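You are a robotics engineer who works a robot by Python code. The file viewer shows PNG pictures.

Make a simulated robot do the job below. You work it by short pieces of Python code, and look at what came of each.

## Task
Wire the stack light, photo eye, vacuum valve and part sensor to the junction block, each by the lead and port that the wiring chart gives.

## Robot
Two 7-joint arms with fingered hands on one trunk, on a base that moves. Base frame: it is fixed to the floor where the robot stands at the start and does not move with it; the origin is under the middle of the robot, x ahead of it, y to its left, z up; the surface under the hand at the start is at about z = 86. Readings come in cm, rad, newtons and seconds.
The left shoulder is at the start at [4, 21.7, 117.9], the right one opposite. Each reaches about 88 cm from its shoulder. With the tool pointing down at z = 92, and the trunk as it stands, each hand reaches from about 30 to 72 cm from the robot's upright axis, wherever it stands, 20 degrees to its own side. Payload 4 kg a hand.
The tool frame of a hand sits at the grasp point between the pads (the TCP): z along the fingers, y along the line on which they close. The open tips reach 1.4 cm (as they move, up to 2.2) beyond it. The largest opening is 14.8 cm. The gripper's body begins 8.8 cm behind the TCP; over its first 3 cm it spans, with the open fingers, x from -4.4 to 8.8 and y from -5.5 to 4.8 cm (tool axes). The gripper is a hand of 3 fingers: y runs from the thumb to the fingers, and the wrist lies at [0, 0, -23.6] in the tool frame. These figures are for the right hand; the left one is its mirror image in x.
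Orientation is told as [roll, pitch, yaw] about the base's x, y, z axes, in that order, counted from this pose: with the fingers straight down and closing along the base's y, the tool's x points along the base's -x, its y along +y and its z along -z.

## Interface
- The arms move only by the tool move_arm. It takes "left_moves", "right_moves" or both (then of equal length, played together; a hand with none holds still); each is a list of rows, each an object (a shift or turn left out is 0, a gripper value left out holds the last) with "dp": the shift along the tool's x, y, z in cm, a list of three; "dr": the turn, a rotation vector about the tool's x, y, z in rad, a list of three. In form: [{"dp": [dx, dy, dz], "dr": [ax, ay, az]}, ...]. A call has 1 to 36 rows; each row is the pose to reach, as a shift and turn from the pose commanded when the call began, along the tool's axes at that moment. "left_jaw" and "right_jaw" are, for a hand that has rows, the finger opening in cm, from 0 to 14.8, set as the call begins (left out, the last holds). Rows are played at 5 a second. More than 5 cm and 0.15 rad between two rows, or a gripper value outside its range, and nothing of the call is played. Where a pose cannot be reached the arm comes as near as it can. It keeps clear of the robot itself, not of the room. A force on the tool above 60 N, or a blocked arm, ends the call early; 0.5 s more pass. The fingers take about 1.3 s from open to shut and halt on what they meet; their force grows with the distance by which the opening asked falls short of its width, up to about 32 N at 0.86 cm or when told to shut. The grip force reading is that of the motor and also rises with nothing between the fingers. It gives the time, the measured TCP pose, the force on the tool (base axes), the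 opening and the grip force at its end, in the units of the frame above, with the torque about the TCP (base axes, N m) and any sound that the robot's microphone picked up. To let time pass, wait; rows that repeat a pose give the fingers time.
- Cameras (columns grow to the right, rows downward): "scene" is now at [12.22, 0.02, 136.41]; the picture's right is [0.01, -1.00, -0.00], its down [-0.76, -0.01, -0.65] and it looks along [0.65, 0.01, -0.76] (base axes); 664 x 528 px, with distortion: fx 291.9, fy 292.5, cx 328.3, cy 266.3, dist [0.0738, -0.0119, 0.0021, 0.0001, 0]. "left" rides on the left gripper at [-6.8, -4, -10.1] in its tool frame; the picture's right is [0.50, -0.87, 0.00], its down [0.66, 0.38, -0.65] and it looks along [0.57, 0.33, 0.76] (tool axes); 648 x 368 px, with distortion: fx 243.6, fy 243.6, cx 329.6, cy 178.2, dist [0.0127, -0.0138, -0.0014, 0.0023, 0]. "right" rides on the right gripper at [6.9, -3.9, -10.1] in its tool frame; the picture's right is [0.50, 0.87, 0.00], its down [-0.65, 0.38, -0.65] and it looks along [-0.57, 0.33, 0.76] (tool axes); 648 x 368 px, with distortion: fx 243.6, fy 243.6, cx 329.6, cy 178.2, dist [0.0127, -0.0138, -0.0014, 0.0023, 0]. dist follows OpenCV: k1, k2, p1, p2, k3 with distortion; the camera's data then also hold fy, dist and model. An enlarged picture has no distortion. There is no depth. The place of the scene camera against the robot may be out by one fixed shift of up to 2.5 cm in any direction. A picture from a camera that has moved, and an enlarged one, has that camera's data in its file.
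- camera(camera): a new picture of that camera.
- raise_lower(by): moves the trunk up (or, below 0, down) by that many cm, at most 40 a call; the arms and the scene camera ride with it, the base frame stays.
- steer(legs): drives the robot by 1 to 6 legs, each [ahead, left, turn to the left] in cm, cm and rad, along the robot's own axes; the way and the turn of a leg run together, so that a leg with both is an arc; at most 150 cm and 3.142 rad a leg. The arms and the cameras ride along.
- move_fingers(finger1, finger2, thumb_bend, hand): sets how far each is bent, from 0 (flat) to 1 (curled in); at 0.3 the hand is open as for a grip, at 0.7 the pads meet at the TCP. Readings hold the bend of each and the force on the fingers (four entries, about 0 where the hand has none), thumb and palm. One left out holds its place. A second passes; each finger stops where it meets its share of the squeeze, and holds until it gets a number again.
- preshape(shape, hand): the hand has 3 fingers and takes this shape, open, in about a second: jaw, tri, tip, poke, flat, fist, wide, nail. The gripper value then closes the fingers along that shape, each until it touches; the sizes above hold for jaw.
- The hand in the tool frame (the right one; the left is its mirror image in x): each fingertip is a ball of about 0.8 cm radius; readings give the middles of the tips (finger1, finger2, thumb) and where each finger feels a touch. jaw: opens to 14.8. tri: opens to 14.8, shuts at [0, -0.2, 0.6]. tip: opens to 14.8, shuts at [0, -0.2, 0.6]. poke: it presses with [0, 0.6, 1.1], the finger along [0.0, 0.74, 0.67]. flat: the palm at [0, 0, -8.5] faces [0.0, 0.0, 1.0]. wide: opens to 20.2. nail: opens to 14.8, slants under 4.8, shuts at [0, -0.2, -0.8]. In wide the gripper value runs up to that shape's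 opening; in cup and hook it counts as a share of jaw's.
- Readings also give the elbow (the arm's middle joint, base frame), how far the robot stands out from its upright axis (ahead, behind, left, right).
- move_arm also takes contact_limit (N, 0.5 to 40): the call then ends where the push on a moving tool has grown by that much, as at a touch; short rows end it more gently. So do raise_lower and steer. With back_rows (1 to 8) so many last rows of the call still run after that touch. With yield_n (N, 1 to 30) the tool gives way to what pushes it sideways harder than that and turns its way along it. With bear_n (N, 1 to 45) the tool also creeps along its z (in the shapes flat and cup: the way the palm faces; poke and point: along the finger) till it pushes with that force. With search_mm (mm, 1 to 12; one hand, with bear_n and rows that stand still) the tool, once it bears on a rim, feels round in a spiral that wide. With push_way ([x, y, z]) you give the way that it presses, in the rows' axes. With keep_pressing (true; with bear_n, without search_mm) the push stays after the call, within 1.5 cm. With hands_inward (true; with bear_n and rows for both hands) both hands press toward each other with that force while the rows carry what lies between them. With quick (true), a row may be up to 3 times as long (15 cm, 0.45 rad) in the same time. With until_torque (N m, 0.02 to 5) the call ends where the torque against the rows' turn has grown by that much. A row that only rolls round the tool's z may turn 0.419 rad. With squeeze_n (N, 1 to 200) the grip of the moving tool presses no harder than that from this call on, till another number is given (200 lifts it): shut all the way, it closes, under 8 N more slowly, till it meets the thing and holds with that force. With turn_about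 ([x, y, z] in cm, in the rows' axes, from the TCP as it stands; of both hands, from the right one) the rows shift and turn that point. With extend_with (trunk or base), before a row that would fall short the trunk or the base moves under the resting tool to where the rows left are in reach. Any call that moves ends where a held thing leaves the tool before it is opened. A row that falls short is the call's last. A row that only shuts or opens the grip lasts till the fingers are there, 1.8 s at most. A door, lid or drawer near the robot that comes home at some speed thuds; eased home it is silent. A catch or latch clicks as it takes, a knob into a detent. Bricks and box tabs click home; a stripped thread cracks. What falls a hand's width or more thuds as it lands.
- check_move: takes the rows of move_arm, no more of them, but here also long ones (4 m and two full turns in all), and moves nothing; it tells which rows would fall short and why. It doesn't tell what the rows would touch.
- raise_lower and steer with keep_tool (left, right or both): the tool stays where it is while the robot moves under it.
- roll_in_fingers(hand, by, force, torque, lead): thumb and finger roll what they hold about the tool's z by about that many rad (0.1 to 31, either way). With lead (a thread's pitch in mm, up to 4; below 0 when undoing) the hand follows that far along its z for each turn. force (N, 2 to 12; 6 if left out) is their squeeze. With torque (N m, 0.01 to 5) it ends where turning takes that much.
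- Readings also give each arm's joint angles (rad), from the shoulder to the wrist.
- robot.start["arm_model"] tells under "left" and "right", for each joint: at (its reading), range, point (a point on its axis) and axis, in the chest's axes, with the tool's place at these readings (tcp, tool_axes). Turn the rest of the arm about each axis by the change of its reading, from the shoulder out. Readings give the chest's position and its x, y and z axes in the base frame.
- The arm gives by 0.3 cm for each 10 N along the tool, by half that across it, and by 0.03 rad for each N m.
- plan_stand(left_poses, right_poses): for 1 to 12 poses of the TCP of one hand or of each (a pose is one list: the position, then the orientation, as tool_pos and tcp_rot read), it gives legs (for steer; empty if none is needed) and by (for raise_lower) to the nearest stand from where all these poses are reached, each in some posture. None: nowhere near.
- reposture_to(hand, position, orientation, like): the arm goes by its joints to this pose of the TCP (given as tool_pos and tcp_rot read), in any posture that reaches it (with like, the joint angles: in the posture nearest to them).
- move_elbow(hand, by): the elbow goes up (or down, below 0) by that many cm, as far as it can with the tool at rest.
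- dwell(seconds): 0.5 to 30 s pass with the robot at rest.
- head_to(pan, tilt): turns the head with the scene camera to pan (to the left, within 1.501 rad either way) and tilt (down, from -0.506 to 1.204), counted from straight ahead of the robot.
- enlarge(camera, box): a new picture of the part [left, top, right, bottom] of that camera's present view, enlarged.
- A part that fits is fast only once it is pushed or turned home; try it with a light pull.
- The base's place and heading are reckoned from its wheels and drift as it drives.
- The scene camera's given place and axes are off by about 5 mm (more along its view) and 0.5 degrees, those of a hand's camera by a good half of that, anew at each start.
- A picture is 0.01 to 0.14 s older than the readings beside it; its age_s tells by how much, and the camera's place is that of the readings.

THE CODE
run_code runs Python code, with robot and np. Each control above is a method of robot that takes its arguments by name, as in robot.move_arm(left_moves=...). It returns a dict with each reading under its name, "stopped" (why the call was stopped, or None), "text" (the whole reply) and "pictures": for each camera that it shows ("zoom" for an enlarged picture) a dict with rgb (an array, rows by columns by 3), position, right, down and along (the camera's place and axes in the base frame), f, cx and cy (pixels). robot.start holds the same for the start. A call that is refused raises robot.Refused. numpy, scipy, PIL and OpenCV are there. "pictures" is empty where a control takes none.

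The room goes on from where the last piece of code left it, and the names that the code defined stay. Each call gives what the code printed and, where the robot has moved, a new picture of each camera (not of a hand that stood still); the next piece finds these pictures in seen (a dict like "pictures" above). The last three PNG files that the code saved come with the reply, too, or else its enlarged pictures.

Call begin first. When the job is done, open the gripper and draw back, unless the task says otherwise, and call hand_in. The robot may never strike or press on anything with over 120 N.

Request:
begin()

```text
The code runs in /workdir/runs/start0.
clock: 0.0
left_tool_pos: [47.62, 11.1, 122.83]
left_tcp_rot: [-0.001, 0.0, 0.004]
left_force: [-0.2, 0.7, -0.1]
left_ft_torque: [-0.01, 0.04, 0.01]
left_grip_width: 14.81
left_grasp_force: 0.1
left_shape: jaw
left_bend: [0.3, 0.3, 0.3]
left_finger forces: [0.0, 0.0, 0.0, 0.0, 0.1, 0.0]
left_fingertips: [[-7.13, 4.03, 0.63], [7.08, 4.03, 0.52], [-0.06, -8.15, 0.66]]
left_joint angles: [2.229, 0.401, -1.689, 1.433, -1.794, 2.246, -1.316]
left_elbow: [31.9, 33.02, 138.8]
right_tool_pos: [45.63, -25.33, 118.73]
right_tcp_rot: [0.002, 0.002, 0.0]
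right_force: [0.0, 0.7, -0.2]
right_ft_torque: [0.02, 0.0, 0.02]
right_grip_width: 14.78
right_grasp_force: 0.1
right_shape: jaw
right_bend: [0.3, 0.3, 0.3]
right_finger forces: [0.0, 0.0, 0.1, 0.1, 0.0, 0.1]
right_fingertips: [[7.14, 4.1, 0.67], [-7.08, 4.02, 0.65], [-0.01, -8.2, 0.65]]
right_joint angles: [2.168, 0.777, -1.653, 1.672, -1.986, 2.358, 1.637]
right_elbow: [27.24, -45.05, 133.85]
trunk travel left (down, up): [-35.0, 15.6]
robot x, y, heading: [0.14, 0.49, -0.001]
stands out: [57.1, 27.6, 40.2, 52.2]
chest position: [0.54, -0.09, 117.78]
chest axes: [[1.0, 0.0, -0.0044], [0.0, 1.0, 0.0007], [0.0044, -0.0007, 1.0]]
head pan, tilt: [0.012, 0.862]
at 0 s; pictures: scene, right, left
```

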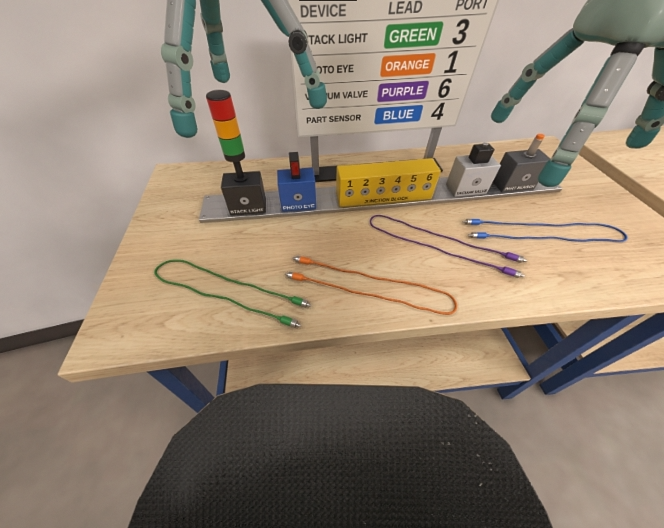

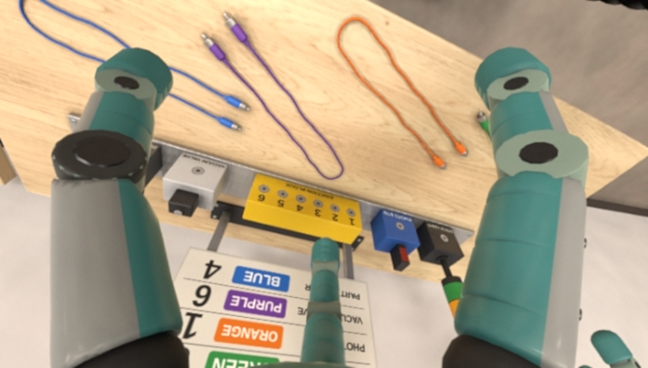

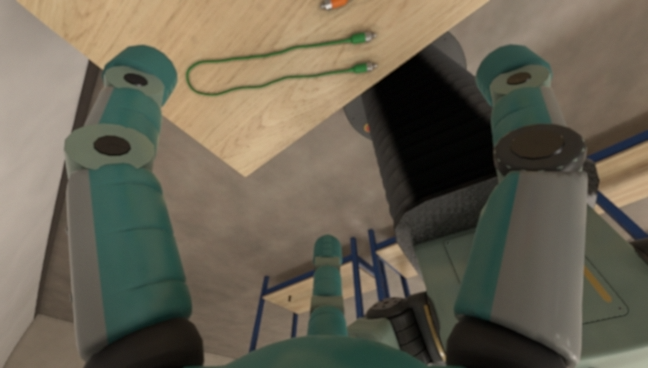

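```python
print(robot.start.keys())
for k,v in robot.start['pictures'].items():
    print(k,{a:(b if a!='rgb' else b.shape) for a,b in v.items()})
print(robot.start['arm_model'])
r=robot.enlarge(camera='scene',box=[280,0,510,150])
r=robot.enlarge(camera='scene',box=[190,130,390,230])
r=robot.enlarge(camera='scene',box=[380,120,580,220])
```

```text
dict_keys(['stopped', 'text', 'clock', 'left_tool_pos', 'left_tcp_rot', 'left_force', 'left_ft_torque', 'left_grip_width', 'left_grasp_force', 'left_shape', 'left_bend', 'left_finger forces', 'left_fingertips', 'left_joint angles', 'left_elbow', 'right_tool_pos', 'right_tcp_rot', 'right_force', 'right_ft_torque', 'right_grip_width', 'right_grasp_force', 'right_shape', 'right_bend', 'right_finger forces', 'right_fingertips', 'right_joint angles', 'right_elbow', 'trunk travel left (down, up)', 'robot x, y, heading', 'stands out', 'chest position', 'chest axes', 'head pan, tilt', 'pictures', 'arm_model'])
scene {'position': array([1.2220e+01, 2.0000e-02, 1.3641e+02]), 'right': array([ 1.250e-02, -9.999e-01, -8.000e-04]), 'down': array([-0.7616, -0.0091, -0.648 ]), 'along': array([ 0.6479,  0.0087, -0.7616]), 'f': 291.9, 'cx': 328.3, 'cy': 266.3, 'fy': 292.5, 'dist': array([ 0.0738, -0.0119,  0.0021,  0.0001,  0.    ]), 'model': 'radial', 'age_s': 0.036, 'rgb': (528, 664, 3)}
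right {'position': array([ 38.68, -29.27, 128.98]), 'right': array([-0.4999,  0.866 ,  0.0018]), 'down': array([0.656 , 0.3773, 0.6537]), 'along': array([ 0.5654,  0.3281, -0.7567]), 'f': 243.6, 'cx': 329.6, 'cy': 178.2, 'fy': 243.6, 'dist': array([ 0.0127, -0.0138, -0.0014,  0.0023,  0.    ]), 'model': 'radial', 'age_s': 0.047, 'rgb': (368, 648, 3)}
left {'position': array([ 54.47,   7.03, 132.98]), 'right': array([-5.002e-01, -8.659e-01,  4.000e-04]), 'down': array([-0.6533,  0.3777,  0.6561]), 'along': array([-0.5683,  0.3279, -0.7547]), 'f': 243.6, 'cx': 329.6, 'cy': 178.2, 'fy': 243.6, 'dist': array([ 0.0127, -0.0138, -0.0014,  0.0023,  0.    ]), 'model': 'radial', 'age_s': 0.029, 'rgb': (368, 648, 3)}
{'left': {'at': [2.22931, 0.40195, -1.68965, 1.43257, -1.7949, 2.24537, -1.31511], 'range': [[-1.15192, 2.96706], [-0.40143, 2.56563], [-2.56563, 2.56563], [0.03491, 2.51327], [-2.86234, 2.86234], [-2.86234, 2.86234], [-3.00197, 3.00197]], 'point': [[3.48, 14.72, 0.09], [3.48, 21.74, 0.08], [11.43, 26.03, 6.29], [31.11, 33.29, 21.2], [37.34, 27.27, 24.8], [46.32, 11.2, 29.01], [46.37, 11.19, 23.51]], 'axis': [[0.0, -1.0, 0.0007], [-0.6154, 0.0006, 0.7882], [-0.7254, -0.3916, -0.5661], [0.5745, 0.1086, -0.8113], [-0.4755, 0.8511, -0.2228], [0.2142, 0.8385, 0.501], [-0.0079, 0.001, 1.0]], 'slides': [False, False, False, False, False, False, False], 'tcp': [46.51, 11.17, 5.44], 'tool_axes': [[-1.0, -0.001, -0.0079], [-0.001, 1.0, -0.001], [0.0079, -0.001, -1.0]]}, 'right': {'at': [2.16787, 0.77667, -1.65265, 1.67203, -1.98601, 2.35724, 1.63642], 'range': [[-1.15192, 2.96706], [-0.40143, 2.56563], [-2.56563, 2.56563], [0.03491, 2.51327], [-2.86234, 2.86234], [-2.86234, 2.86234], [-3.00197, 3.00197]], 'point': [[3.48, -14.56, 0.11], [3.48, -21.57, 0.11], [9.92, -29.25, 4.54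], [26.83, -45.03, 15.86], [33.75, -39.99, 19.7], [44.32, -25.29, 25.08], [44.36, -25.29, 19.58]], 'axis': [[0.0, -1.0, 0.0007], [0.5659, -0.0006, -0.8245], [0.588, -0.7007, 0.4041], [-0.5168, 0.0589, 0.8541], [0.5596, 0.7782, 0.2849], [-0.0529, 0.864, -0.5006], [0.0078, -0.0001, -1.0]], 'slides': [False, False, False, False, False, False, False], 'tcp': [44.5, -25.29, 1.51], 'tool_axes': [[-1.0, -0.0001, -0.0078], [-0.0001, 1.0, -0.0001], [0.0078, -0.0001, -1.0]]}}
at 0 s; pictures: 002_zoom.png, 003_zoom.png, 004_zoom.png
```

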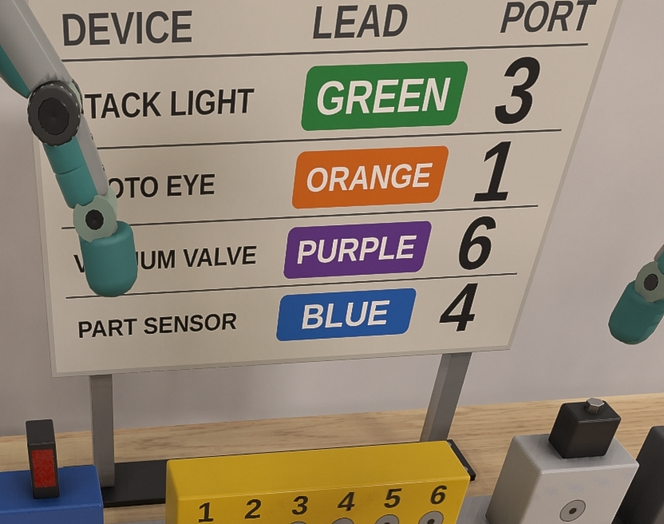

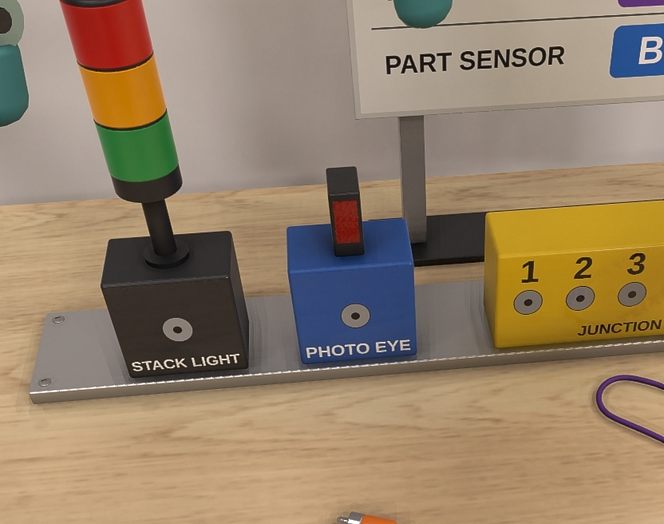

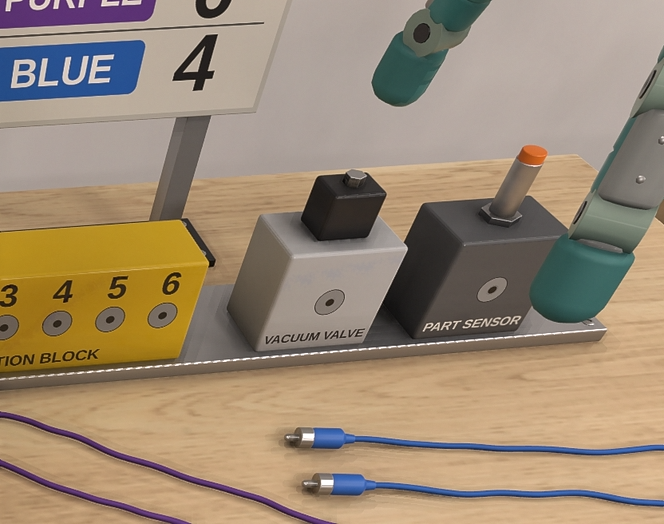

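```python
r=robot.enlarge(camera='scene',box=[250,245,360,335])
r=robot.enlarge(camera='scene',box=[450,205,560,290])
r=robot.enlarge(camera='scene',box=[335,150,445,220])
print(r['pictures']['zoom'].keys()); print({a:b for a,b in r['pictures']['zoom'].items() if a!='rgb'})
import os; print(os.listdir('.'))
```

```text
dict_keys(['position', 'right', 'down', 'along', 'f', 'cx', 'cy', 'age_s', 'rgb'])
{'position': array([1.2220e+01, 2.0000e-02, 1.3641e+02]), 'right': array([ 1.250e-02, -9.999e-01, -8.000e-04]), 'down': array([-0.7616, -0.0091, -0.648 ]), 'along': array([ 0.6479,  0.0087, -0.7616]), 'f': 1783.1, 'cx': -40.4, 'cy': 752.9, 'age_s': 0.036}
['now.json', '.link', '.new', '.mark', '.shown', 'printed.txt', 'pics']
at 0 s; pictures: 005_zoom.png, 006_zoom.png, 007_zoom.png
```

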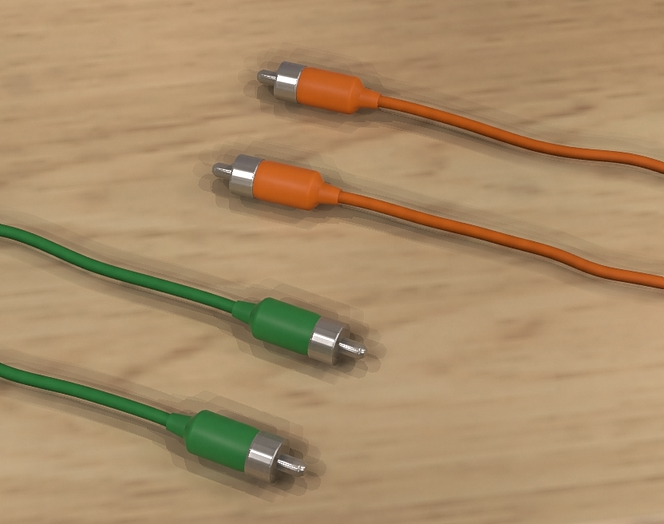

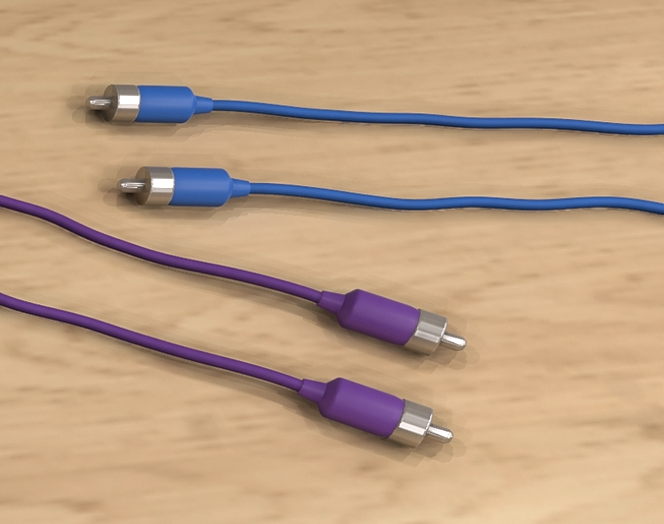

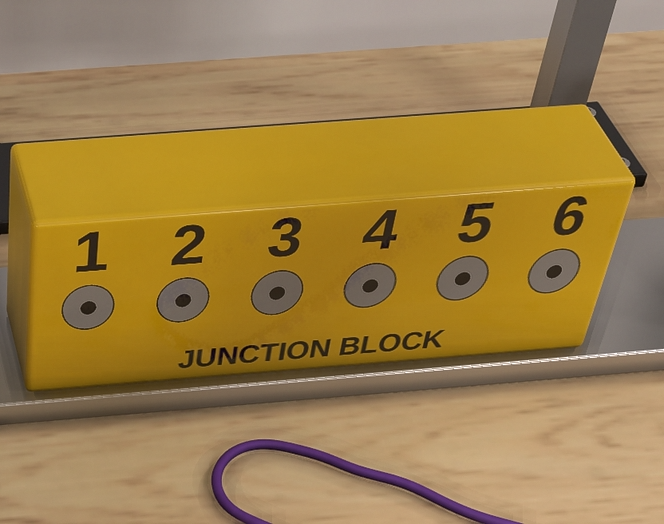

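```python
import cv2, json
from scipy.spatial.transform import Rotation as Rot
from PIL import Image, ImageDraw
np.set_printoptions(precision=3, suppress=True, linewidth=160)
def camR(p):
    R=np.array([p['right'],p['down'],p['along']]).T
    u,s,vt=np.linalg.svd(R); return u@vt
def ray(p,uv):
    K=np.array([[p['f'],0,p['cx']],[0,p.get('fy',p['f']),p['cy']],[0,0,1.]])
    d=p.get('dist',None)
    if d is None: d=np.zeros(5)
    n=cv2.undistortPoints(np.array(uv,float).reshape(1,1,2),K,np.array(d,float)).ravel()
    v=camR(p)@np.array([n[0],n[1],1.]); return np.array(p['position'],float),v/np.linalg.norm(v)
def proj(p,X):
    K=np.array([[p['f'],0,p['cx']],[0,p.get('fy',p['f']),p['cy']],[0,0,1.]])
    d=p.get('dist',None)
    if d is None: d=np.zeros(5)
    Xc=(np.array(X,float).reshape(-1,3)-p['position'])@camR(p)
    uv,_=cv2.projectPoints(Xc,np.zeros(3),np.zeros(3),K,np.array(d,float)); return uv.reshape(-1,2).squeeze()
def onz(p,uv,z):
    o,v=ray(p,uv); return o+v*(z-o[2])/v[2]
def onplane(p,uv,P,n):
    o,v=ray(p,uv); return o+v*np.dot(np.array(P)-o,n)/np.dot(v,n)
def tri(obs):
    A=np.zeros((3,3));b=np.zeros(3);rs=[]
    for p,uv in obs:
        o,v=ray(p,uv);M=np.eye(3)-np.outer(v,v);A+=M;b+=M@o;rs.append((o,M))
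    X=np.linalg.solve(A,b); return X,np.array([np.linalg.norm(M@(X-o)) for o,M in rs])
S0=robot.start['pictures']['scene'];R0=robot.start['pictures']['right'];L0=robot.start['pictures']['left']
for n,a,b in [('stack',(244.5,200.5),(441,245)),('photo',(298,196),(399,227)),('p1',(349.7,192.5),(352.5,212)),('p6',(427,186),(263.5,188.5)),('vac',(477,181),(198.5,170.5))]:
    print(n,tri([(S0,a),(R0,b)]))
for n,a in [('g1',(300,301)),('g2',(289,321.5)),('o1',(303,260)),('o2',(295,276)),('pu1',(513,257)),('pu2',(510,271)),('b1',(474,222)),('b2',(479,236)),('tl',(58,376)),('tfr',(660,310)),('tbl',(157,164)),('tbr',(555,132))]:
    print(n,onz(S0,a,86.6))
print(tri([(S0,(303,260)),(R0,(436,159))]),tri([(S0,(513,257)),(R0,(215,48))]),tri([(S0,(300,301)),(L0,(360,38))]))
```

```text
stack (array([69.996, 20.998, 93.309]), array([0.532, 0.532]))
photo (array([70.586,  8.   , 93.394]), array([0.279, 0.279]))
p1 (array([71.415, -4.505, 93.768]), array([0.403, 0.403]))
p6 (array([ 74.836, -23.755,  93.288]), array([0.377, 0.377]))
vac (array([ 75.955, -35.915,  93.85 ]), array([0.4, 0.4]))
g1 [45.295  6.222 86.6  ]
g2 [40.604  7.973 86.6  ]
o1 [56.41   6.384 86.6  ]
o2 [51.744  7.803 86.6  ]
pu1 [ 57.886 -40.78   86.6  ]
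pu2 [ 53.796 -38.587  86.6  ]
b1 [ 69.707 -35.932  86.6  ]
b2 [ 64.635 -35.572  86.6  ]
tl [30.755 44.367 86.6  ]
tfr [ 44.78  -61.669  86.6  ]
tbl [95.224 53.695 86.6  ]
tbr [115.862 -76.13   86.6  ]
(array([54.432,  5.829, 87.859]), array([0.727, 0.727])) (array([ 55.399, -39.153,  88.891]), array([0.45, 0.45])) (array([44.343,  6.642, 87.935]), array([0.589, 0.589]))
at 0 s; pictures: none, as the robot has not moved
```

```python
def show(r,h):
    print(r['stopped'],'pos',r[h+'_tool_pos'],'rot',r[h+'_tcp_rot'],'F',r[h+'_force'],'T',r[h+'_ft_torque'],'w',r[h+'_grip_width'],'gf',r[h+'_grasp_force'],'\n   bend',r[h+'_bend'],'tips',r[h+'_fingertips'],'ff',r[h+'_finger forces'])
for sh in ['tip','nail']:
    r=robot.preshape(shape=sh,hand='right'); print(sh); show(r,'right')
    for w in [4.5,2.5,1.4,0]:
        r=robot.move_arm(right_moves=[{}]*3,right_jaw=w); show(r,'right')
        if w==1.4:
            Image.fromarray(np.hstack([r['pictures']['right']['rgb'],r['pictures']['scene']['rgb'][:368]])).save(f'{sh}.png')
print(r['text'])
r=robot.move_arm(right_moves=[{}]*3,right_jaw=2.5)
```

```text
tip
None pos [45.68, -25.31, 118.69] rot [0.002, 0.002, 0.0] F [0.2, 0.7, -0.6] T [-0.01, -0.01, -0.02] w 14.78 gf 0.1 
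   bend [0.3, 0.3, 0.3] tips [[7.14, 4.1, 0.67], [-7.08, 4.02, 0.65], [-0.01, -8.2, 0.65]] ff [0.0, 0.1, 0.0, 0.0, 0.0, 0.1]
None pos [45.54, -25.38, 118.98] rot [0.002, 0.002, 0.0] F [-0.4, 0.9, 0.3] T [-0.01, 0.01, -0.01] w 4.36 gf 0.2 
   bend [0.58, 0.58, 0.58] tips [[2.61, 1.5, 0.59], [-2.62, 1.5, 0.58], [-0.04, -3.0, 0.56]] ff [0.0, 0.0, 0.0, 0.0, 0.0, 0.0]
None pos [45.54, -25.37, 118.99] rot [0.002, 0.002, 0.0] F [0.1, -0.6, 0.4] T [0.05, 0.0, 0.0] w 2.36 gf 0.2 
   bend [0.64, 0.64, 0.64] tips [[1.68, 1.04, 0.6], [-1.66, 0.97, 0.6], [0.04, -1.98, 0.56]] ff [0.0, 0.1, 0.0, 0.0, 0.0, 0.0]
None pos [45.54, -25.37, 118.99] rot [0.002, 0.002, 0.0] F [0.1, 0.0, 0.7] T [-0.03, -0.04, -0.01] w 1.4 gf 0.1 
   bend [0.68, 0.68, 0.66] tips [[1.12, 0.65, 0.59], [-1.02, 0.61, 0.52], [-0.05, -1.35, 0.4]] ff [0.1, 0.0, 0.0, 0.0, 0.1, 0.1]
Traceback (most recent call last):
  File "code4", line 9, in <module>
    Image.fromarray(np.hstack([r['pictures']['right']['rgb'],r['pictures']['scene']['rgb'][:368]])).save(f'{sh}.png')
                               ~~~~~~~~~~~~~^^^^^^^^^
KeyError: 'right'
at 7 s; pictures: scene, right
```

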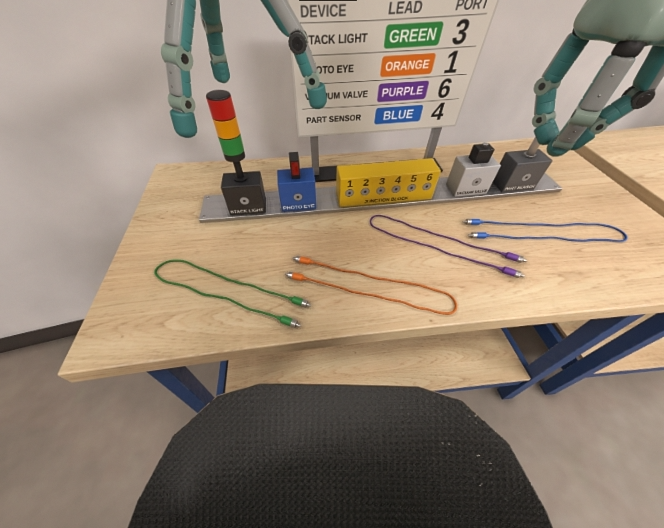

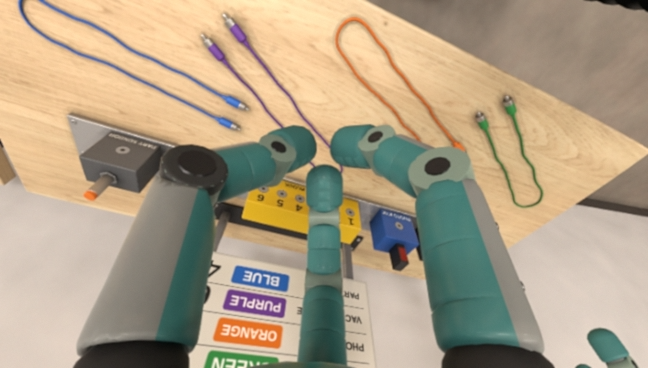

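```python
def cam(c): return robot.camera(camera=c)['pictures'][c]
r=robot.preshape(shape='nail',hand='right'); show(r,'right')
for w in [4.5,3.5,2.5,1.4,0.7,0]:
    r=robot.move_arm(right_moves=[{}]*4,right_jaw=w); show(r,'right')
    if w in (1.4,2.5):
        z=robot.enlarge(camera='scene',box=[490,0,664,170])['pictures']['zoom']
        Image.fromarray(np.hstack([cam('right')['rgb'],cv2.resize(z['rgb'],None,fx=368/z['rgb'].shape[0],fy=368/z['rgb'].shape[0])])).save(f'nail{w}.png')
print(r['text'])
r=robot.move_arm(right_moves=[{}]*3,right_jaw=2.5)
```

```text
None pos [45.54, -25.37, 118.99] rot [0.002, 0.002, 0.0] F [0.1, -0.1, -0.2] T [0.0, 0.03, -0.02] w 13.71 gf 0.1 
   bend [0.31, 0.31, 0.33] tips [[6.94, 4.01, 0.69], [-6.93, 3.98, 0.67], [0.0, -8.05, 0.64]] ff [0.1, 0.0, 0.0, 0.0, 0.0, 0.1]
None pos [45.54, -25.37, 118.99] rot [0.002, 0.002, 0.0] F [0.0, 1.0, -0.3] T [0.01, 0.0, -0.01] w 4.41 gf 0.1 
   bend [0.62, 0.62, 0.51] tips [[2.64, 1.56, -0.87], [-2.63, 1.47, -0.9], [-0.01, -3.01, -0.8]] ff [0.0, 0.1, 0.0, 0.1, 0.1, 0.0]
None pos [45.54, -25.37, 118.99] rot [0.002, 0.002, 0.0] F [0.6, 0.0, 0.1] T [0.01, 0.04, 0.02] w 3.43 gf 0.0 
   bend [0.66, 0.66, 0.54] tips [[2.14, 1.17, -0.74], [-2.19, 1.16, -0.71], [0.06, -2.54, -0.82]] ff [0.0, 0.1, 0.0, 0.0, 0.0, 0.1]
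None pos [45.54, -25.37, 118.99] rot [0.002, 0.002, 0.0] F [-0.3, -0.3, 0.0] T [-0.01, 0.01, 0.0] w 2.49 gf 0.0 
   bend [0.69, 0.69, 0.56] tips [[1.79, 1.03, -0.83], [-1.75, 0.94, -0.73], [0.02, -2.03, -0.72]] ff [0.0, 0.1, 0.0, 0.2, 0.1, 0.0]
None pos [45.54, -25.37, 118.99] rot [0.002, 0.002, 0.0] F [0.0, -0.1, -0.4] T [0.01, 0.03, -0.02] w 1.49 gf 0.1 
   bend [0.72, 0.72, 0.59] tips [[1.25, 0.83, -0.9], [-1.38, 0.81, -0.87], [0.0, -1.47, -0.75]] ff [0.1, 0.2, 0.2, 0.0, 0.1, 0.0]
None pos [45.54, -25.37, 118.99] rot [0.002, 0.002, 0.0] F [-0.1, -0.3, 0.0] T [0.0, 0.0, 0.03] w 0.72 gf 0.1 
   bend [0.73, 0.73, 0.61] tips [[0.94, 0.65, -0.82], [-1.01, 0.57, -0.8], [-0.07, -1.23, -0.78]] ff [0.1, 0.0, 0.0, 0.0, 0.1, 0.0]
None pos [45.54, -25.37, 118.99] rot [0.002, 0.002, 0.0] F [-0.2, -0.7, 0.3] T [0.02, -0.01, 0.0] w 0.01 gf 32.1 
   bend [0.75, 0.75, 0.84] tips [[0.65, 0.34, -0.94], [-0.44, 0.38, -0.85], [0.06, -0.57, -0.94]] ff [0.0, 0.0, 0.0, 0.1, 0.0, 0.0]
clock: 18.6
left_tool_pos: [47.63, 11.12, 122.81]
left_tcp_rot: [0.001, 0.0, 0.004]
left_force: [0.9, 0.0, 0.2]
left_mean force: [0.12, -0.38, 0.17]
left_ft_torque: [-0.02, 0.01, 0.03]
left_grip_width: 14.81
left_grasp_force: 0.1
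left_shape: jaw
left_bend: [0.3, 0.3, 0.3]
left_finger forces: [0.1, 0.1, 0.0, 0.0, 0.0, 0.0]
left_fingertips: [[-7.13, 4.03, 0.63], [7.08, 4.03, 0.52], [-0.06, -8.15, 0.66]]
left_joint angles: [2.229, 0.401, -1.691, 1.431, -1.794, 2.246, -1.316]
left_elbow: [31.9, 33.02, 138.8]
right_tool_pos: [45.54, -25.37, 118.99]
right_tcp_rot: [0.002, 0.002, 0.0]
right_force: [-0.2, -0.7, 0.3]
right_mean force: [0.08, 0.01, 0.16]
right_ft_torque: [0.02, -0.01, 0.0]
right_grip_width: 0.01
right_grasp_force: 32.1
right_shape: nail
right_bend: [0.75, 0.75, 0.84]
right_finger forces: [0.0, 0.0, 0.0, 0.1, 0.0, 0.0]
right_fingertips: [[0.65, 0.34, -0.94], [-0.44, 0.38, -0.85], [0.06, -0.57, -0.94]]
right_joint angles: [2.169, 0.775, -1.651, 1.674, -1.984, 2.36, 1.639]
right_elbow: [27.18, -45.12, 133.51]
right joints allow a turn about the tool's z of: [1.571, -4.712]
trunk travel left (down, up): [-35.0, 15.6]
robot x, y, heading: [0.14, 0.49, -0.001]
stands out: [57.1, 27.6, 40.1, 52.2]
chest position: [0.54, -0.09, 117.78]
chest axes: [[1.0, 0.0, -0.0044], [0.0, 1.0, 0.0007], [0.0044, -0.0007, 1.0]]
head pan, tilt: [0.012, 0.862]
at 20 s; pictures: scene, right, nail2.5.png, nail1.4.png
```

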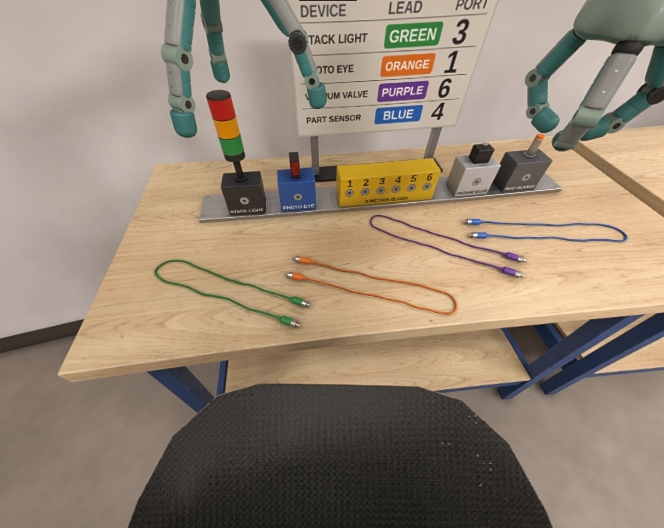

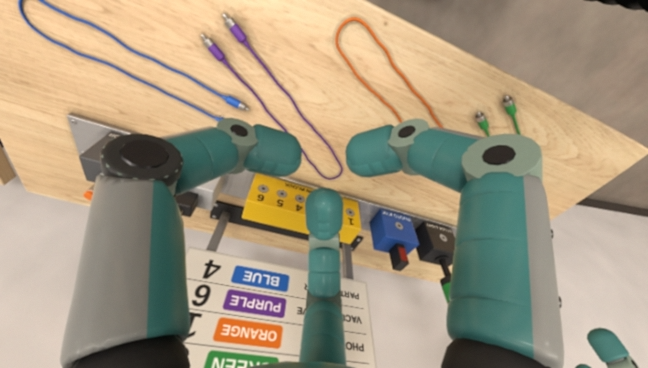

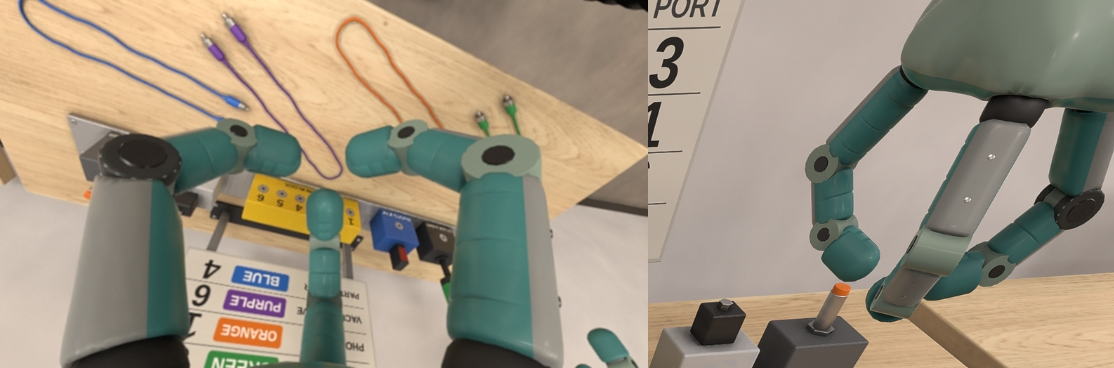

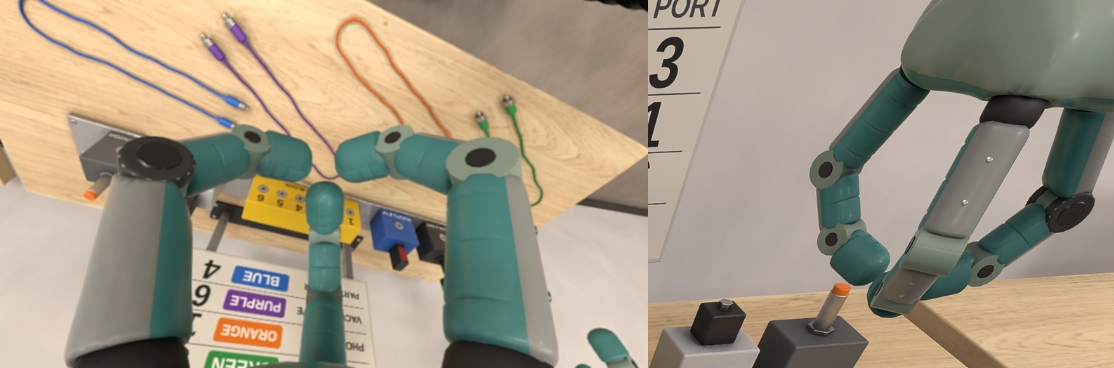

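```python
r=robot.preshape(shape='jaw',hand='right'); show(r,'right')
for b in [0.5,0.6,0.7,0.8,0.9,1.0]:
    r=robot.move_fingers(hand='right',thumb_bend=b); print(b,r['right_bend'],r['right_fingertips'])
for b in [0.5,0.55,0.6,0.62,0.64,0.66,0.68]:
    r=robot.move_fingers(hand='right',finger1=b,finger2=b); print(b,r['right_bend'],r['right_fingertips'],r['right_grip_width'],r['right_finger forces'])
r=robot.move_fingers(hand='right',finger1=0.63,finger2=0.63)
z=robot.enlarge(camera='scene',box=[490,0,664,170])
```

```text
None pos [45.54, -25.37, 118.99] rot [0.002, 0.002, 0.0] F [0.5, -0.5, -0.3] T [0.02, 0.01, 0.04] w 14.14 gf 0.1 
   bend [0.31, 0.31, 0.32] tips [[6.93, 4.13, 0.59], [-7.06, 3.98, 0.63], [-0.01, -8.14, 0.6]] ff [0.0, 0.0, 0.0, 0.0, 0.0, 0.0]
0.5 [0.3, 0.3, 0.39] [[7.08, 4.11, 0.59], [-7.1, 4.03, 0.65], [0.04, -4.83, 0.72]]
0.6 [0.3, 0.3, 0.6] [[7.08, 4.11, 0.59], [-7.1, 4.03, 0.65], [-0.03, -2.61, 0.61]]
0.7 [0.3, 0.3, 0.7] [[7.08, 4.11, 0.59], [-7.1, 4.03, 0.65], [-0.01, -0.79, 0.63]]
0.8 [0.3, 0.3, 0.8] [[7.08, 4.11, 0.59], [-7.1, 4.03, 0.65], [-0.02, 0.92, -0.54]]
0.9 [0.3, 0.3, 0.92] [[7.08, 4.11, 0.59], [-7.1, 4.03, 0.65], [-0.05, 2.07, -2.13]]
1.0 [0.3, 0.3, 1.0] [[7.08, 4.11, 0.59], [-7.1, 4.03, 0.65], [0.01, 2.75, -4.09]]
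0.5 [0.49, 0.49, 1.0] [[3.99, 2.3, 0.7], [-3.98, 2.26, 0.74], [0.02, 2.69, -4.11]] 4.79 [0.0, 0.0, 0.0, 0.0, 0.0, 0.0]
0.55 [0.55, 0.55, 1.0] [[3.27, 1.79, 0.61], [-3.19, 1.8, 0.56], [0.04, 2.92, -3.8]] 4.04 [0.1, 0.1, 0.0, 0.0, 0.1, 0.0]
0.6 [0.6, 0.6, 1.0] [[2.25, 1.23, 0.6], [-2.33, 1.34, 0.65], [0.04, 2.92, -3.8]] 3.72 [0.0, 0.0, 0.1, 0.0, 0.1, 0.0]
0.62 [0.62, 0.62, 1.0] [[1.94, 1.08, 0.67], [-2.02, 1.16, 0.6], [0.04, 2.92, -3.8]] 3.64 [0.0, 0.0, 0.1, 0.0, 0.0, 0.1]
0.64 [0.64, 0.64, 1.0] [[1.66, 1.04, 0.64], [-1.64, 0.89, 0.69], [0.04, 2.92, -3.8]] 3.61 [0.0, 0.0, 0.0, 0.1, 0.1, 0.1]
0.66 [0.66, 0.66, 1.0] [[1.27, 0.8, 0.6], [-1.36, 0.84, 0.59], [0.04, 2.92, -3.8]] 3.58 [0.0, 0.0, 0.0, 0.0, 0.0, 0.2]
0.68 [0.68, 0.68, 1.0] [[1.11, 0.63, 0.52], [-1.07, 0.58, 0.55], [0.01, 2.78, -4.0]] 3.67 [0.1, 0.0, 0.1, 0.1, 0.1, 0.0]
at 37 s; pictures: scene, right, 041_zoom.png
```

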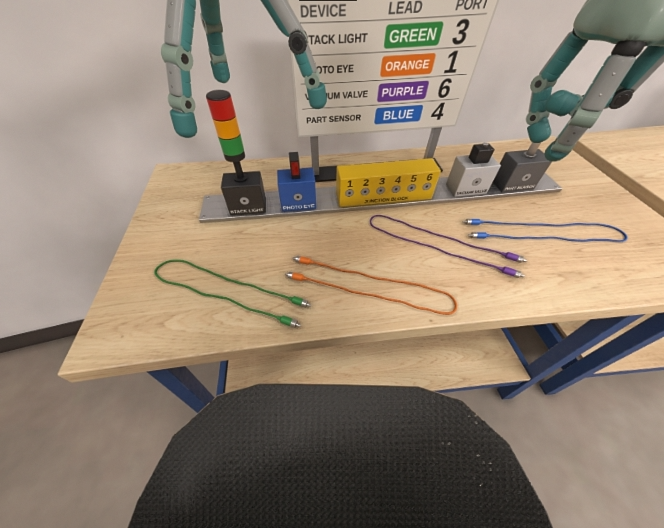

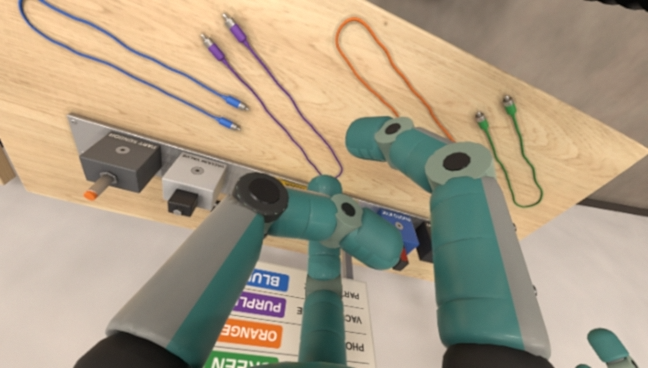

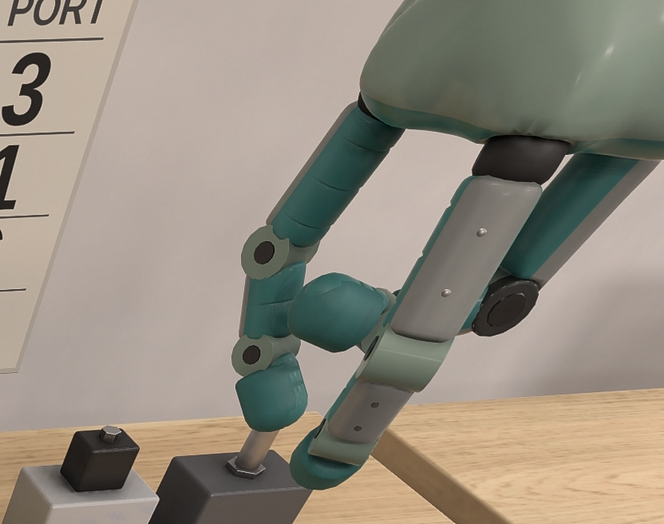

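```python
RB=np.diag([-1.,1,-1])
def rpy2R(r): return Rot.from_euler('xyz',r).as_matrix()@RB
def R2rpy(R): return Rot.from_matrix(R@RB).as_euler('xyz')
LAST={'r':r}
def upd(r): LAST['r']=r; return r
def state(): return upd(robot.dwell(seconds=0.5))
def pose(h,r=None):
    r=r or LAST['r']; return np.array(r[h+'_tool_pos'],float),rpy2R(r[h+'_tcp_rot'])
def rows_to(h,wps,step=3.0,rstep=0.12,start=None):
    p0,R0_=start or pose(h); rows=[]; pa,Ra=p0,R0_
    for pb,Rb in wps:
        pb=np.array(pb,float); Rb=Ra if Rb is None else Rb
        rv=Rot.from_matrix(Ra.T@Rb).as_rotvec()
        n=max(1,int(np.ceil(max(np.linalg.norm(pb-pa)/step,np.linalg.norm(rv)/rstep))))
        for i in range(1,n+1):
            p=pa+(pb-pa)*i/n; R=Ra@Rot.from_rotvec(rv*i/n).as_matrix()
            rows.append({'dp':[float(x) for x in R0_.T@(p-p0)],'dr':[float(x) for x in Rot.from_matrix(R0_.T@R).as_rotvec()]})
        pa,Ra=pb,Rb
    return rows
def Rtilt(az,th):
    "tool tilted by th (rad) from vertical toward azimuth az; thumb on the front/up side"
    a=np.array([np.cos(az),np.sin(az),0]); up=np.array([0,0,1.])
    z=np.sin(th)*a-np.cos(th)*up; y=-(np.cos(th)*a+np.sin(th)*up); x=np.cross(y,z)
    return np.array([x,y,z]).T
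D=np.pi/180
def pl(p,R): return [float(x) for x in p]+[float(x) for x in R2rpy(R)]
tests={'right':[((52,4,88),78),((48,5,88),78),((56,-37,88),-115),((66,-37,88),85),((67,8,93),7),((72,-36,93),7),((74,-48,93),7),((69,-5,93),7),((67,21,93),7)],
 'left':[((44,7,88),-108),((40,9,88),-108),((56,-37,88),-115),((67,21,93),7),((67,8,93),7),((70,-12,93),7),((72,-36,93),7)]}
for h in tests:
    for p,az in tests[h]:
        q=robot.plan_stand(**{h+'_poses':[pl(p,Rtilt(az*D,45*D))]})
        print(h,p,az,q['text'][:200].replace('\n',' | '))
# finger joint geometry
pc=cam('right'); p,R=pose('right',state())
print(R.T@(pc['position']-p), R.T@camR(pc))
n=R@np.array([0.5,-0.866,0]); e=np.array([0.866,0.5,0])
for uv in [(393,128),(456,161)]:
    X=R.T@(onplane(pc,uv,p+n*0.95,n)-p); print(X@e,X[2])
```

```text
right (52, 4, 88) 78 legs: [] | by: 0.0
right (48, 5, 88) 78 legs: [] | by: 0.0
right (56, -37, 88) -115 legs: [[7.5, 0.0, 0.0]] | by: -10.0
right (66, -37, 88) 85 legs: [[15.0, -22.5, 0.0]] | by: 0.0
right (67, 8, 93) 7 legs: [[7.5, 0.0, 0.0]] | by: 0.0
right (72, -36, 93) 7 legs: [[7.5, 0.0, 0.0]] | by: 0.0
right (74, -48, 93) 7 legs: [[7.5, -7.5, 0.0]] | by: 0.0
right (69, -5, 93) 7 legs: [] | by: 0.0
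right (67, 21, 93) 7 legs: [[7.5, 7.5, 0.0]] | by: 0.0
left (44, 7, 88) -108 legs: [] | by: 0.0
left (40, 9, 88) -108 legs: [] | by: 0.0
left (56, -37, 88) -115 legs: [[15.0, -22.5, 0.0]] | by: 0.0
left (67, 21, 93) 7 legs: [] | by: 0.0
left (67, 8, 93) 7 legs: [] | by: 0.0
left (70, -12, 93) 7 legs: [[7.5, -7.5, 0.0]] | by: 0.0
left (72, -36, 93) 7 legs: [[15.0, -30.0, 0.0]] | by: 0.0
[  6.95   -3.82  -10.124] [[ 0.5   -0.655 -0.566]
 [ 0.866  0.379  0.327]
 [ 0.    -0.654  0.757]]
3.8506483518460257 -0.8667754657887567
5.20385176133439 -4.110167227599958
at 37 s; pictures: scene
```

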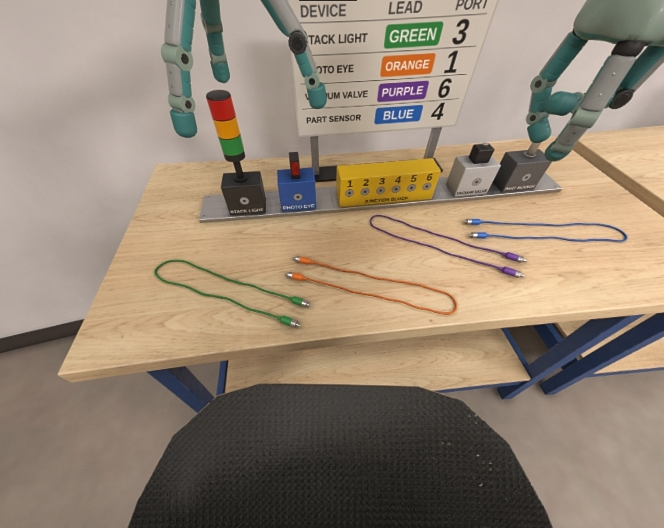

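```python
r=upd(robot.preshape(shape='jaw',hand='right'))
z=robot.enlarge(camera='left',box=[250,0,648,260])
r=upd(robot.head_to(pan=0.0,tilt=1.2))
```

```text
at 40 s; pictures: scene, right, 063_zoom.png
```

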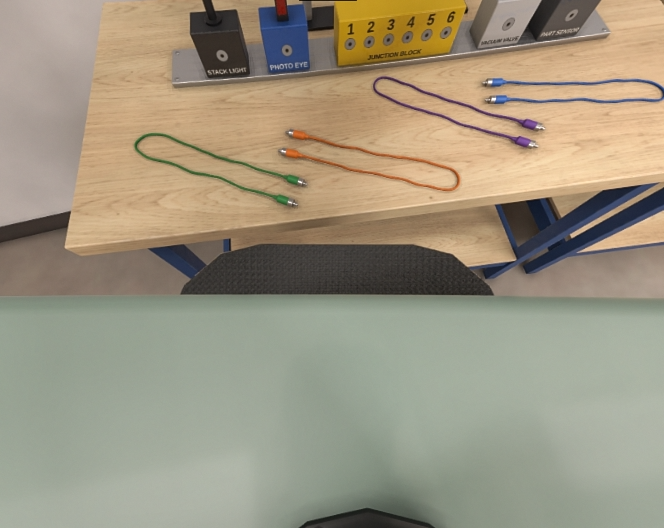

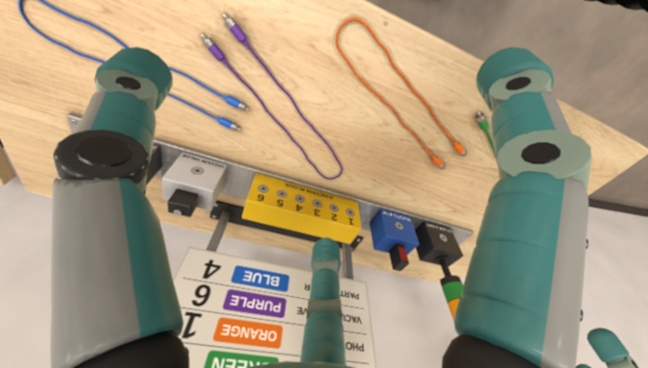

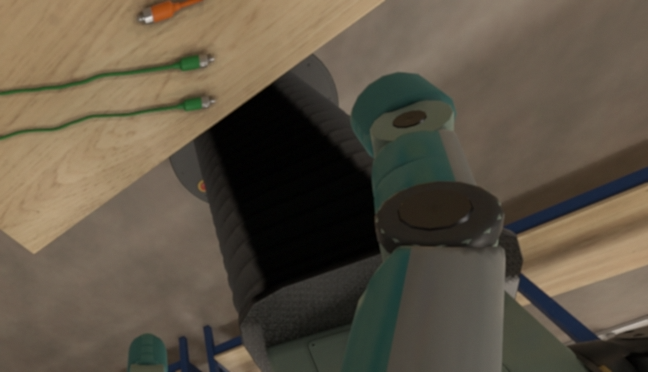

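```python
r=upd(robot.head_to(pan=0.0,tilt=0.8))
def chk(h,wps,**k):
    rows=rows_to(h,wps,step=k.get('step',4.5),rstep=k.get('rstep',0.14))
    t=robot.check_move(**{h+'_moves':rows[:36]})['text']; return t
def go(h,wps,step=3.0,rstep=0.12,check=True,**kw):
    if not isinstance(wps,list): wps=[wps]
    rows=rows_to(h,wps,step,rstep)
    assert len(rows)<=36,len(rows)
    r=upd(robot.move_arm(**{h+'_moves':rows},**kw))
    p,R=pose(h); e=np.array(wps[-1][0])-p
    Rt=[w[1] for w in wps if w[1] is not None]
    er=np.linalg.norm(Rot.from_matrix(R.T@Rt[-1]).as_rotvec()) if Rt else 0
    if r['stopped'] or np.linalg.norm(e)>0.5 or er>0.03: print('!!',r['stopped'],'err',e,round(er,3))
    return r
print(chk('right',[((52,-18,106),Rtilt(-30*D,35*D))]))
print(chk('right',[((52,-18,106),Rtilt(7*D,30*D))]))
print(chk('left',[((48,28,112),Rtilt(0*D,30*D))]))
print(chk('left',[((48,28,112),Rtilt(-90*D,30*D))]))
```

```text
every row is in reach
right fingertips at the last pose, as now bent (base frame): [[45.7, -22.7, 103.1], [52.8, -10.4, 103.1], [58.0, -21.5, 110.2]]
every row is in reach
right fingertips at the last pose, as now bent (base frame): [[49.5, -25.5, 103.4], [47.8, -11.4, 103.4], [59.2, -17.1, 109.6]]
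every row is in reach
left fingertips at the last pose, as now bent (base frame): [[44.6, 35.1, 109.5], [44.6, 20.9, 109.5], [55.3, 27.9, 115.7]]
every row is in reach
left fingertips at the last pose, as now bent (base frame): [[55.0, 31.2, 109.5], [40.8, 31.2, 109.5], [47.9, 20.6, 115.7]]
at 41 s; pictures: scene
```

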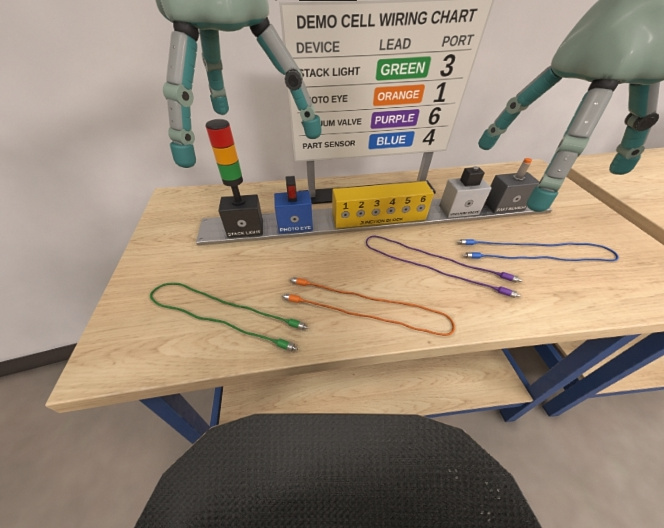

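```python
r=go('left',((48,25,110),Rtilt(0*D,30*D))); show(r,'left')
r=go('right',((52,-18,106),Rtilt(-30*D,35*D))); show(r,'right')
print(r['left_joint angles'],r['right_joint angles'],r['left_elbow'],r['right_elbow'],r['chest position'])
```

```text
None pos [47.8, 25.01, 110.05] rot [-0.527, 0.002, 1.568] F [0.5, 0.3, 1.2] T [0.03, 0.01, -0.02] w 14.81 gf 0.1 
   bend [0.3, 0.3, 0.3] tips [[-7.13, 4.03, 0.63], [7.08, 4.03, 0.52], [-0.06, -8.15, 0.66]] ff [0.1, 0.0, 0.0, 0.1, 0.1, 0.1]
None pos [52.03, -18.06, 106.09] rot [-0.611, 0.0, 1.05] F [0.1, 0.7, 1.1] T [0.01, -0.01, -0.07] w 14.76 gf 0.0 
   bend [0.3, 0.3, 0.3] tips [[7.1, 4.13, 0.59], [-7.09, 4.07, 0.55], [-0.03, -8.17, 0.53]] ff [0.1, 0.1, 0.0, 0.0, 0.0, 0.1]
[1.859, 0.988, -1.447, 2.246, -2.351, 1.937, 0.618] [2.018, 0.545, -1.878, 2.096, -2.461, 1.95, 1.405] [25.51, 50.73, 124.77] [33.83, -37.92, 131.57] [0.51, 0.14, 117.81]
at 48 s; pictures: scene, right, left
```

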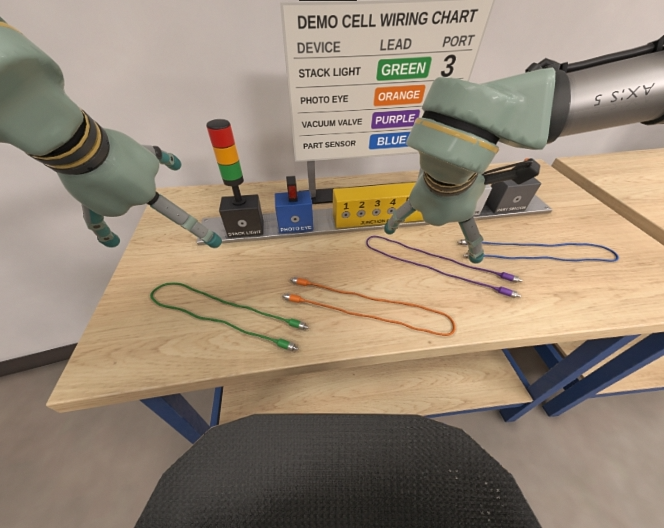

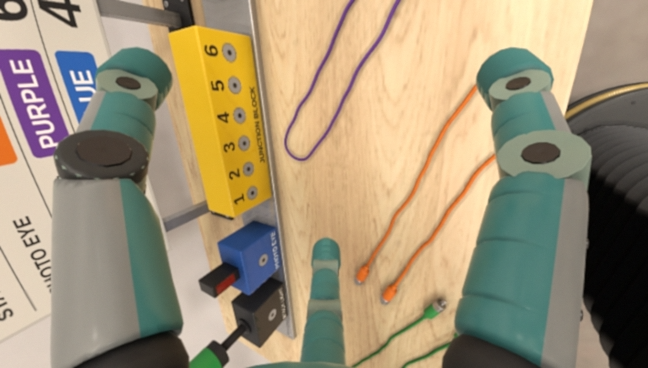

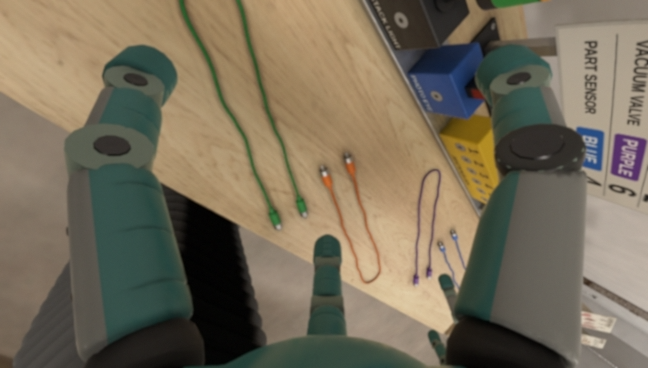

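```python
z=robot.enlarge(camera='right',box=[190,35,298,135])['pictures']['zoom']; print(z['rgb'].shape,z['f'])
z=robot.enlarge(camera='left',box=[290,135,398,235])['pictures']['zoom']; print(z['rgb'].shape,z['f'])
z=robot.enlarge(camera='left',box=[370,0,478,110])['pictures']['zoom']; print(z['rgb'].shape,z['f'])
```

```text
(372, 648, 3) 909.0
(372, 648, 3) 906.6
(372, 648, 3) 828.5
at 48 s; pictures: 075_zoom.png, 076_zoom.png, 077_zoom.png
```

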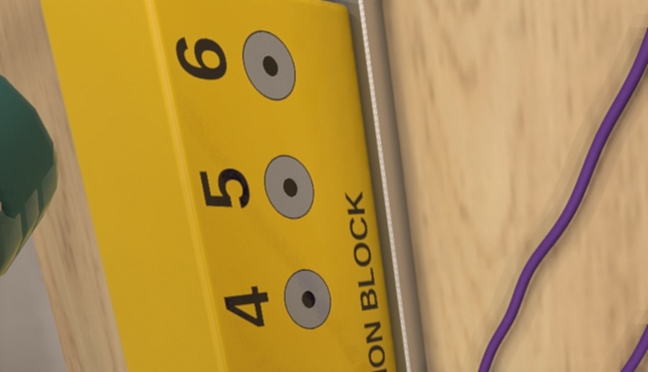

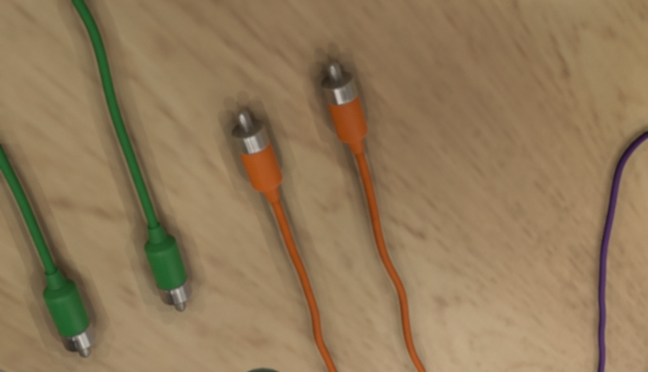

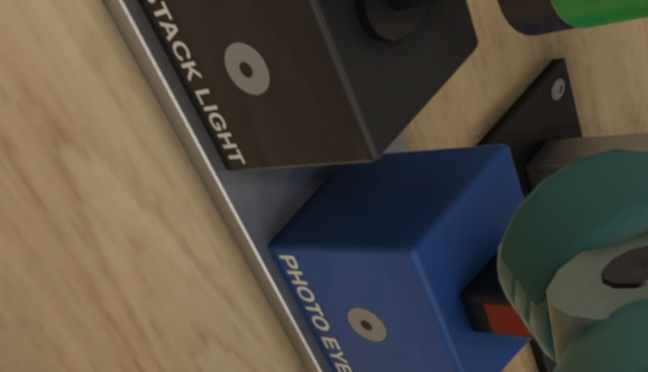

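```python
state()
R1=cam('right');L1=cam('left')
for n,o in [('stack',[(R1,(272,314)),(L1,(401,20)),(R0,(441,245))]),('photo',[(R1,(264,260)),(L1,(437,96)),(R0,(399,227))]),('p1',[(R1,(253,193)),(R0,(352.5,212))]),('p6',[(R1,(229,52)),(R0,(263.5,188.5))]),
  ('o1',[(R1,(362,274)),(L1,(351,170)),(R0,(436,159))])]:
    print(n,tri(o))
```

```text
stack (array([70.071, 22.533, 91.97 ]), array([0.433, 0.908, 1.342]))
photo (array([71.446,  9.503, 91.607]), array([0.117, 0.261, 0.31 ]))
p1 (array([70.972, -4.935, 93.726]), array([0.107, 0.107]))
p6 (array([ 75.935, -23.657,  91.826]), array([0.108, 0.108]))
o1 (array([54.184,  6.41 , 86.992]), array([0.54 , 0.314, 0.44 ]))
at 49 s; pictures: scene
```

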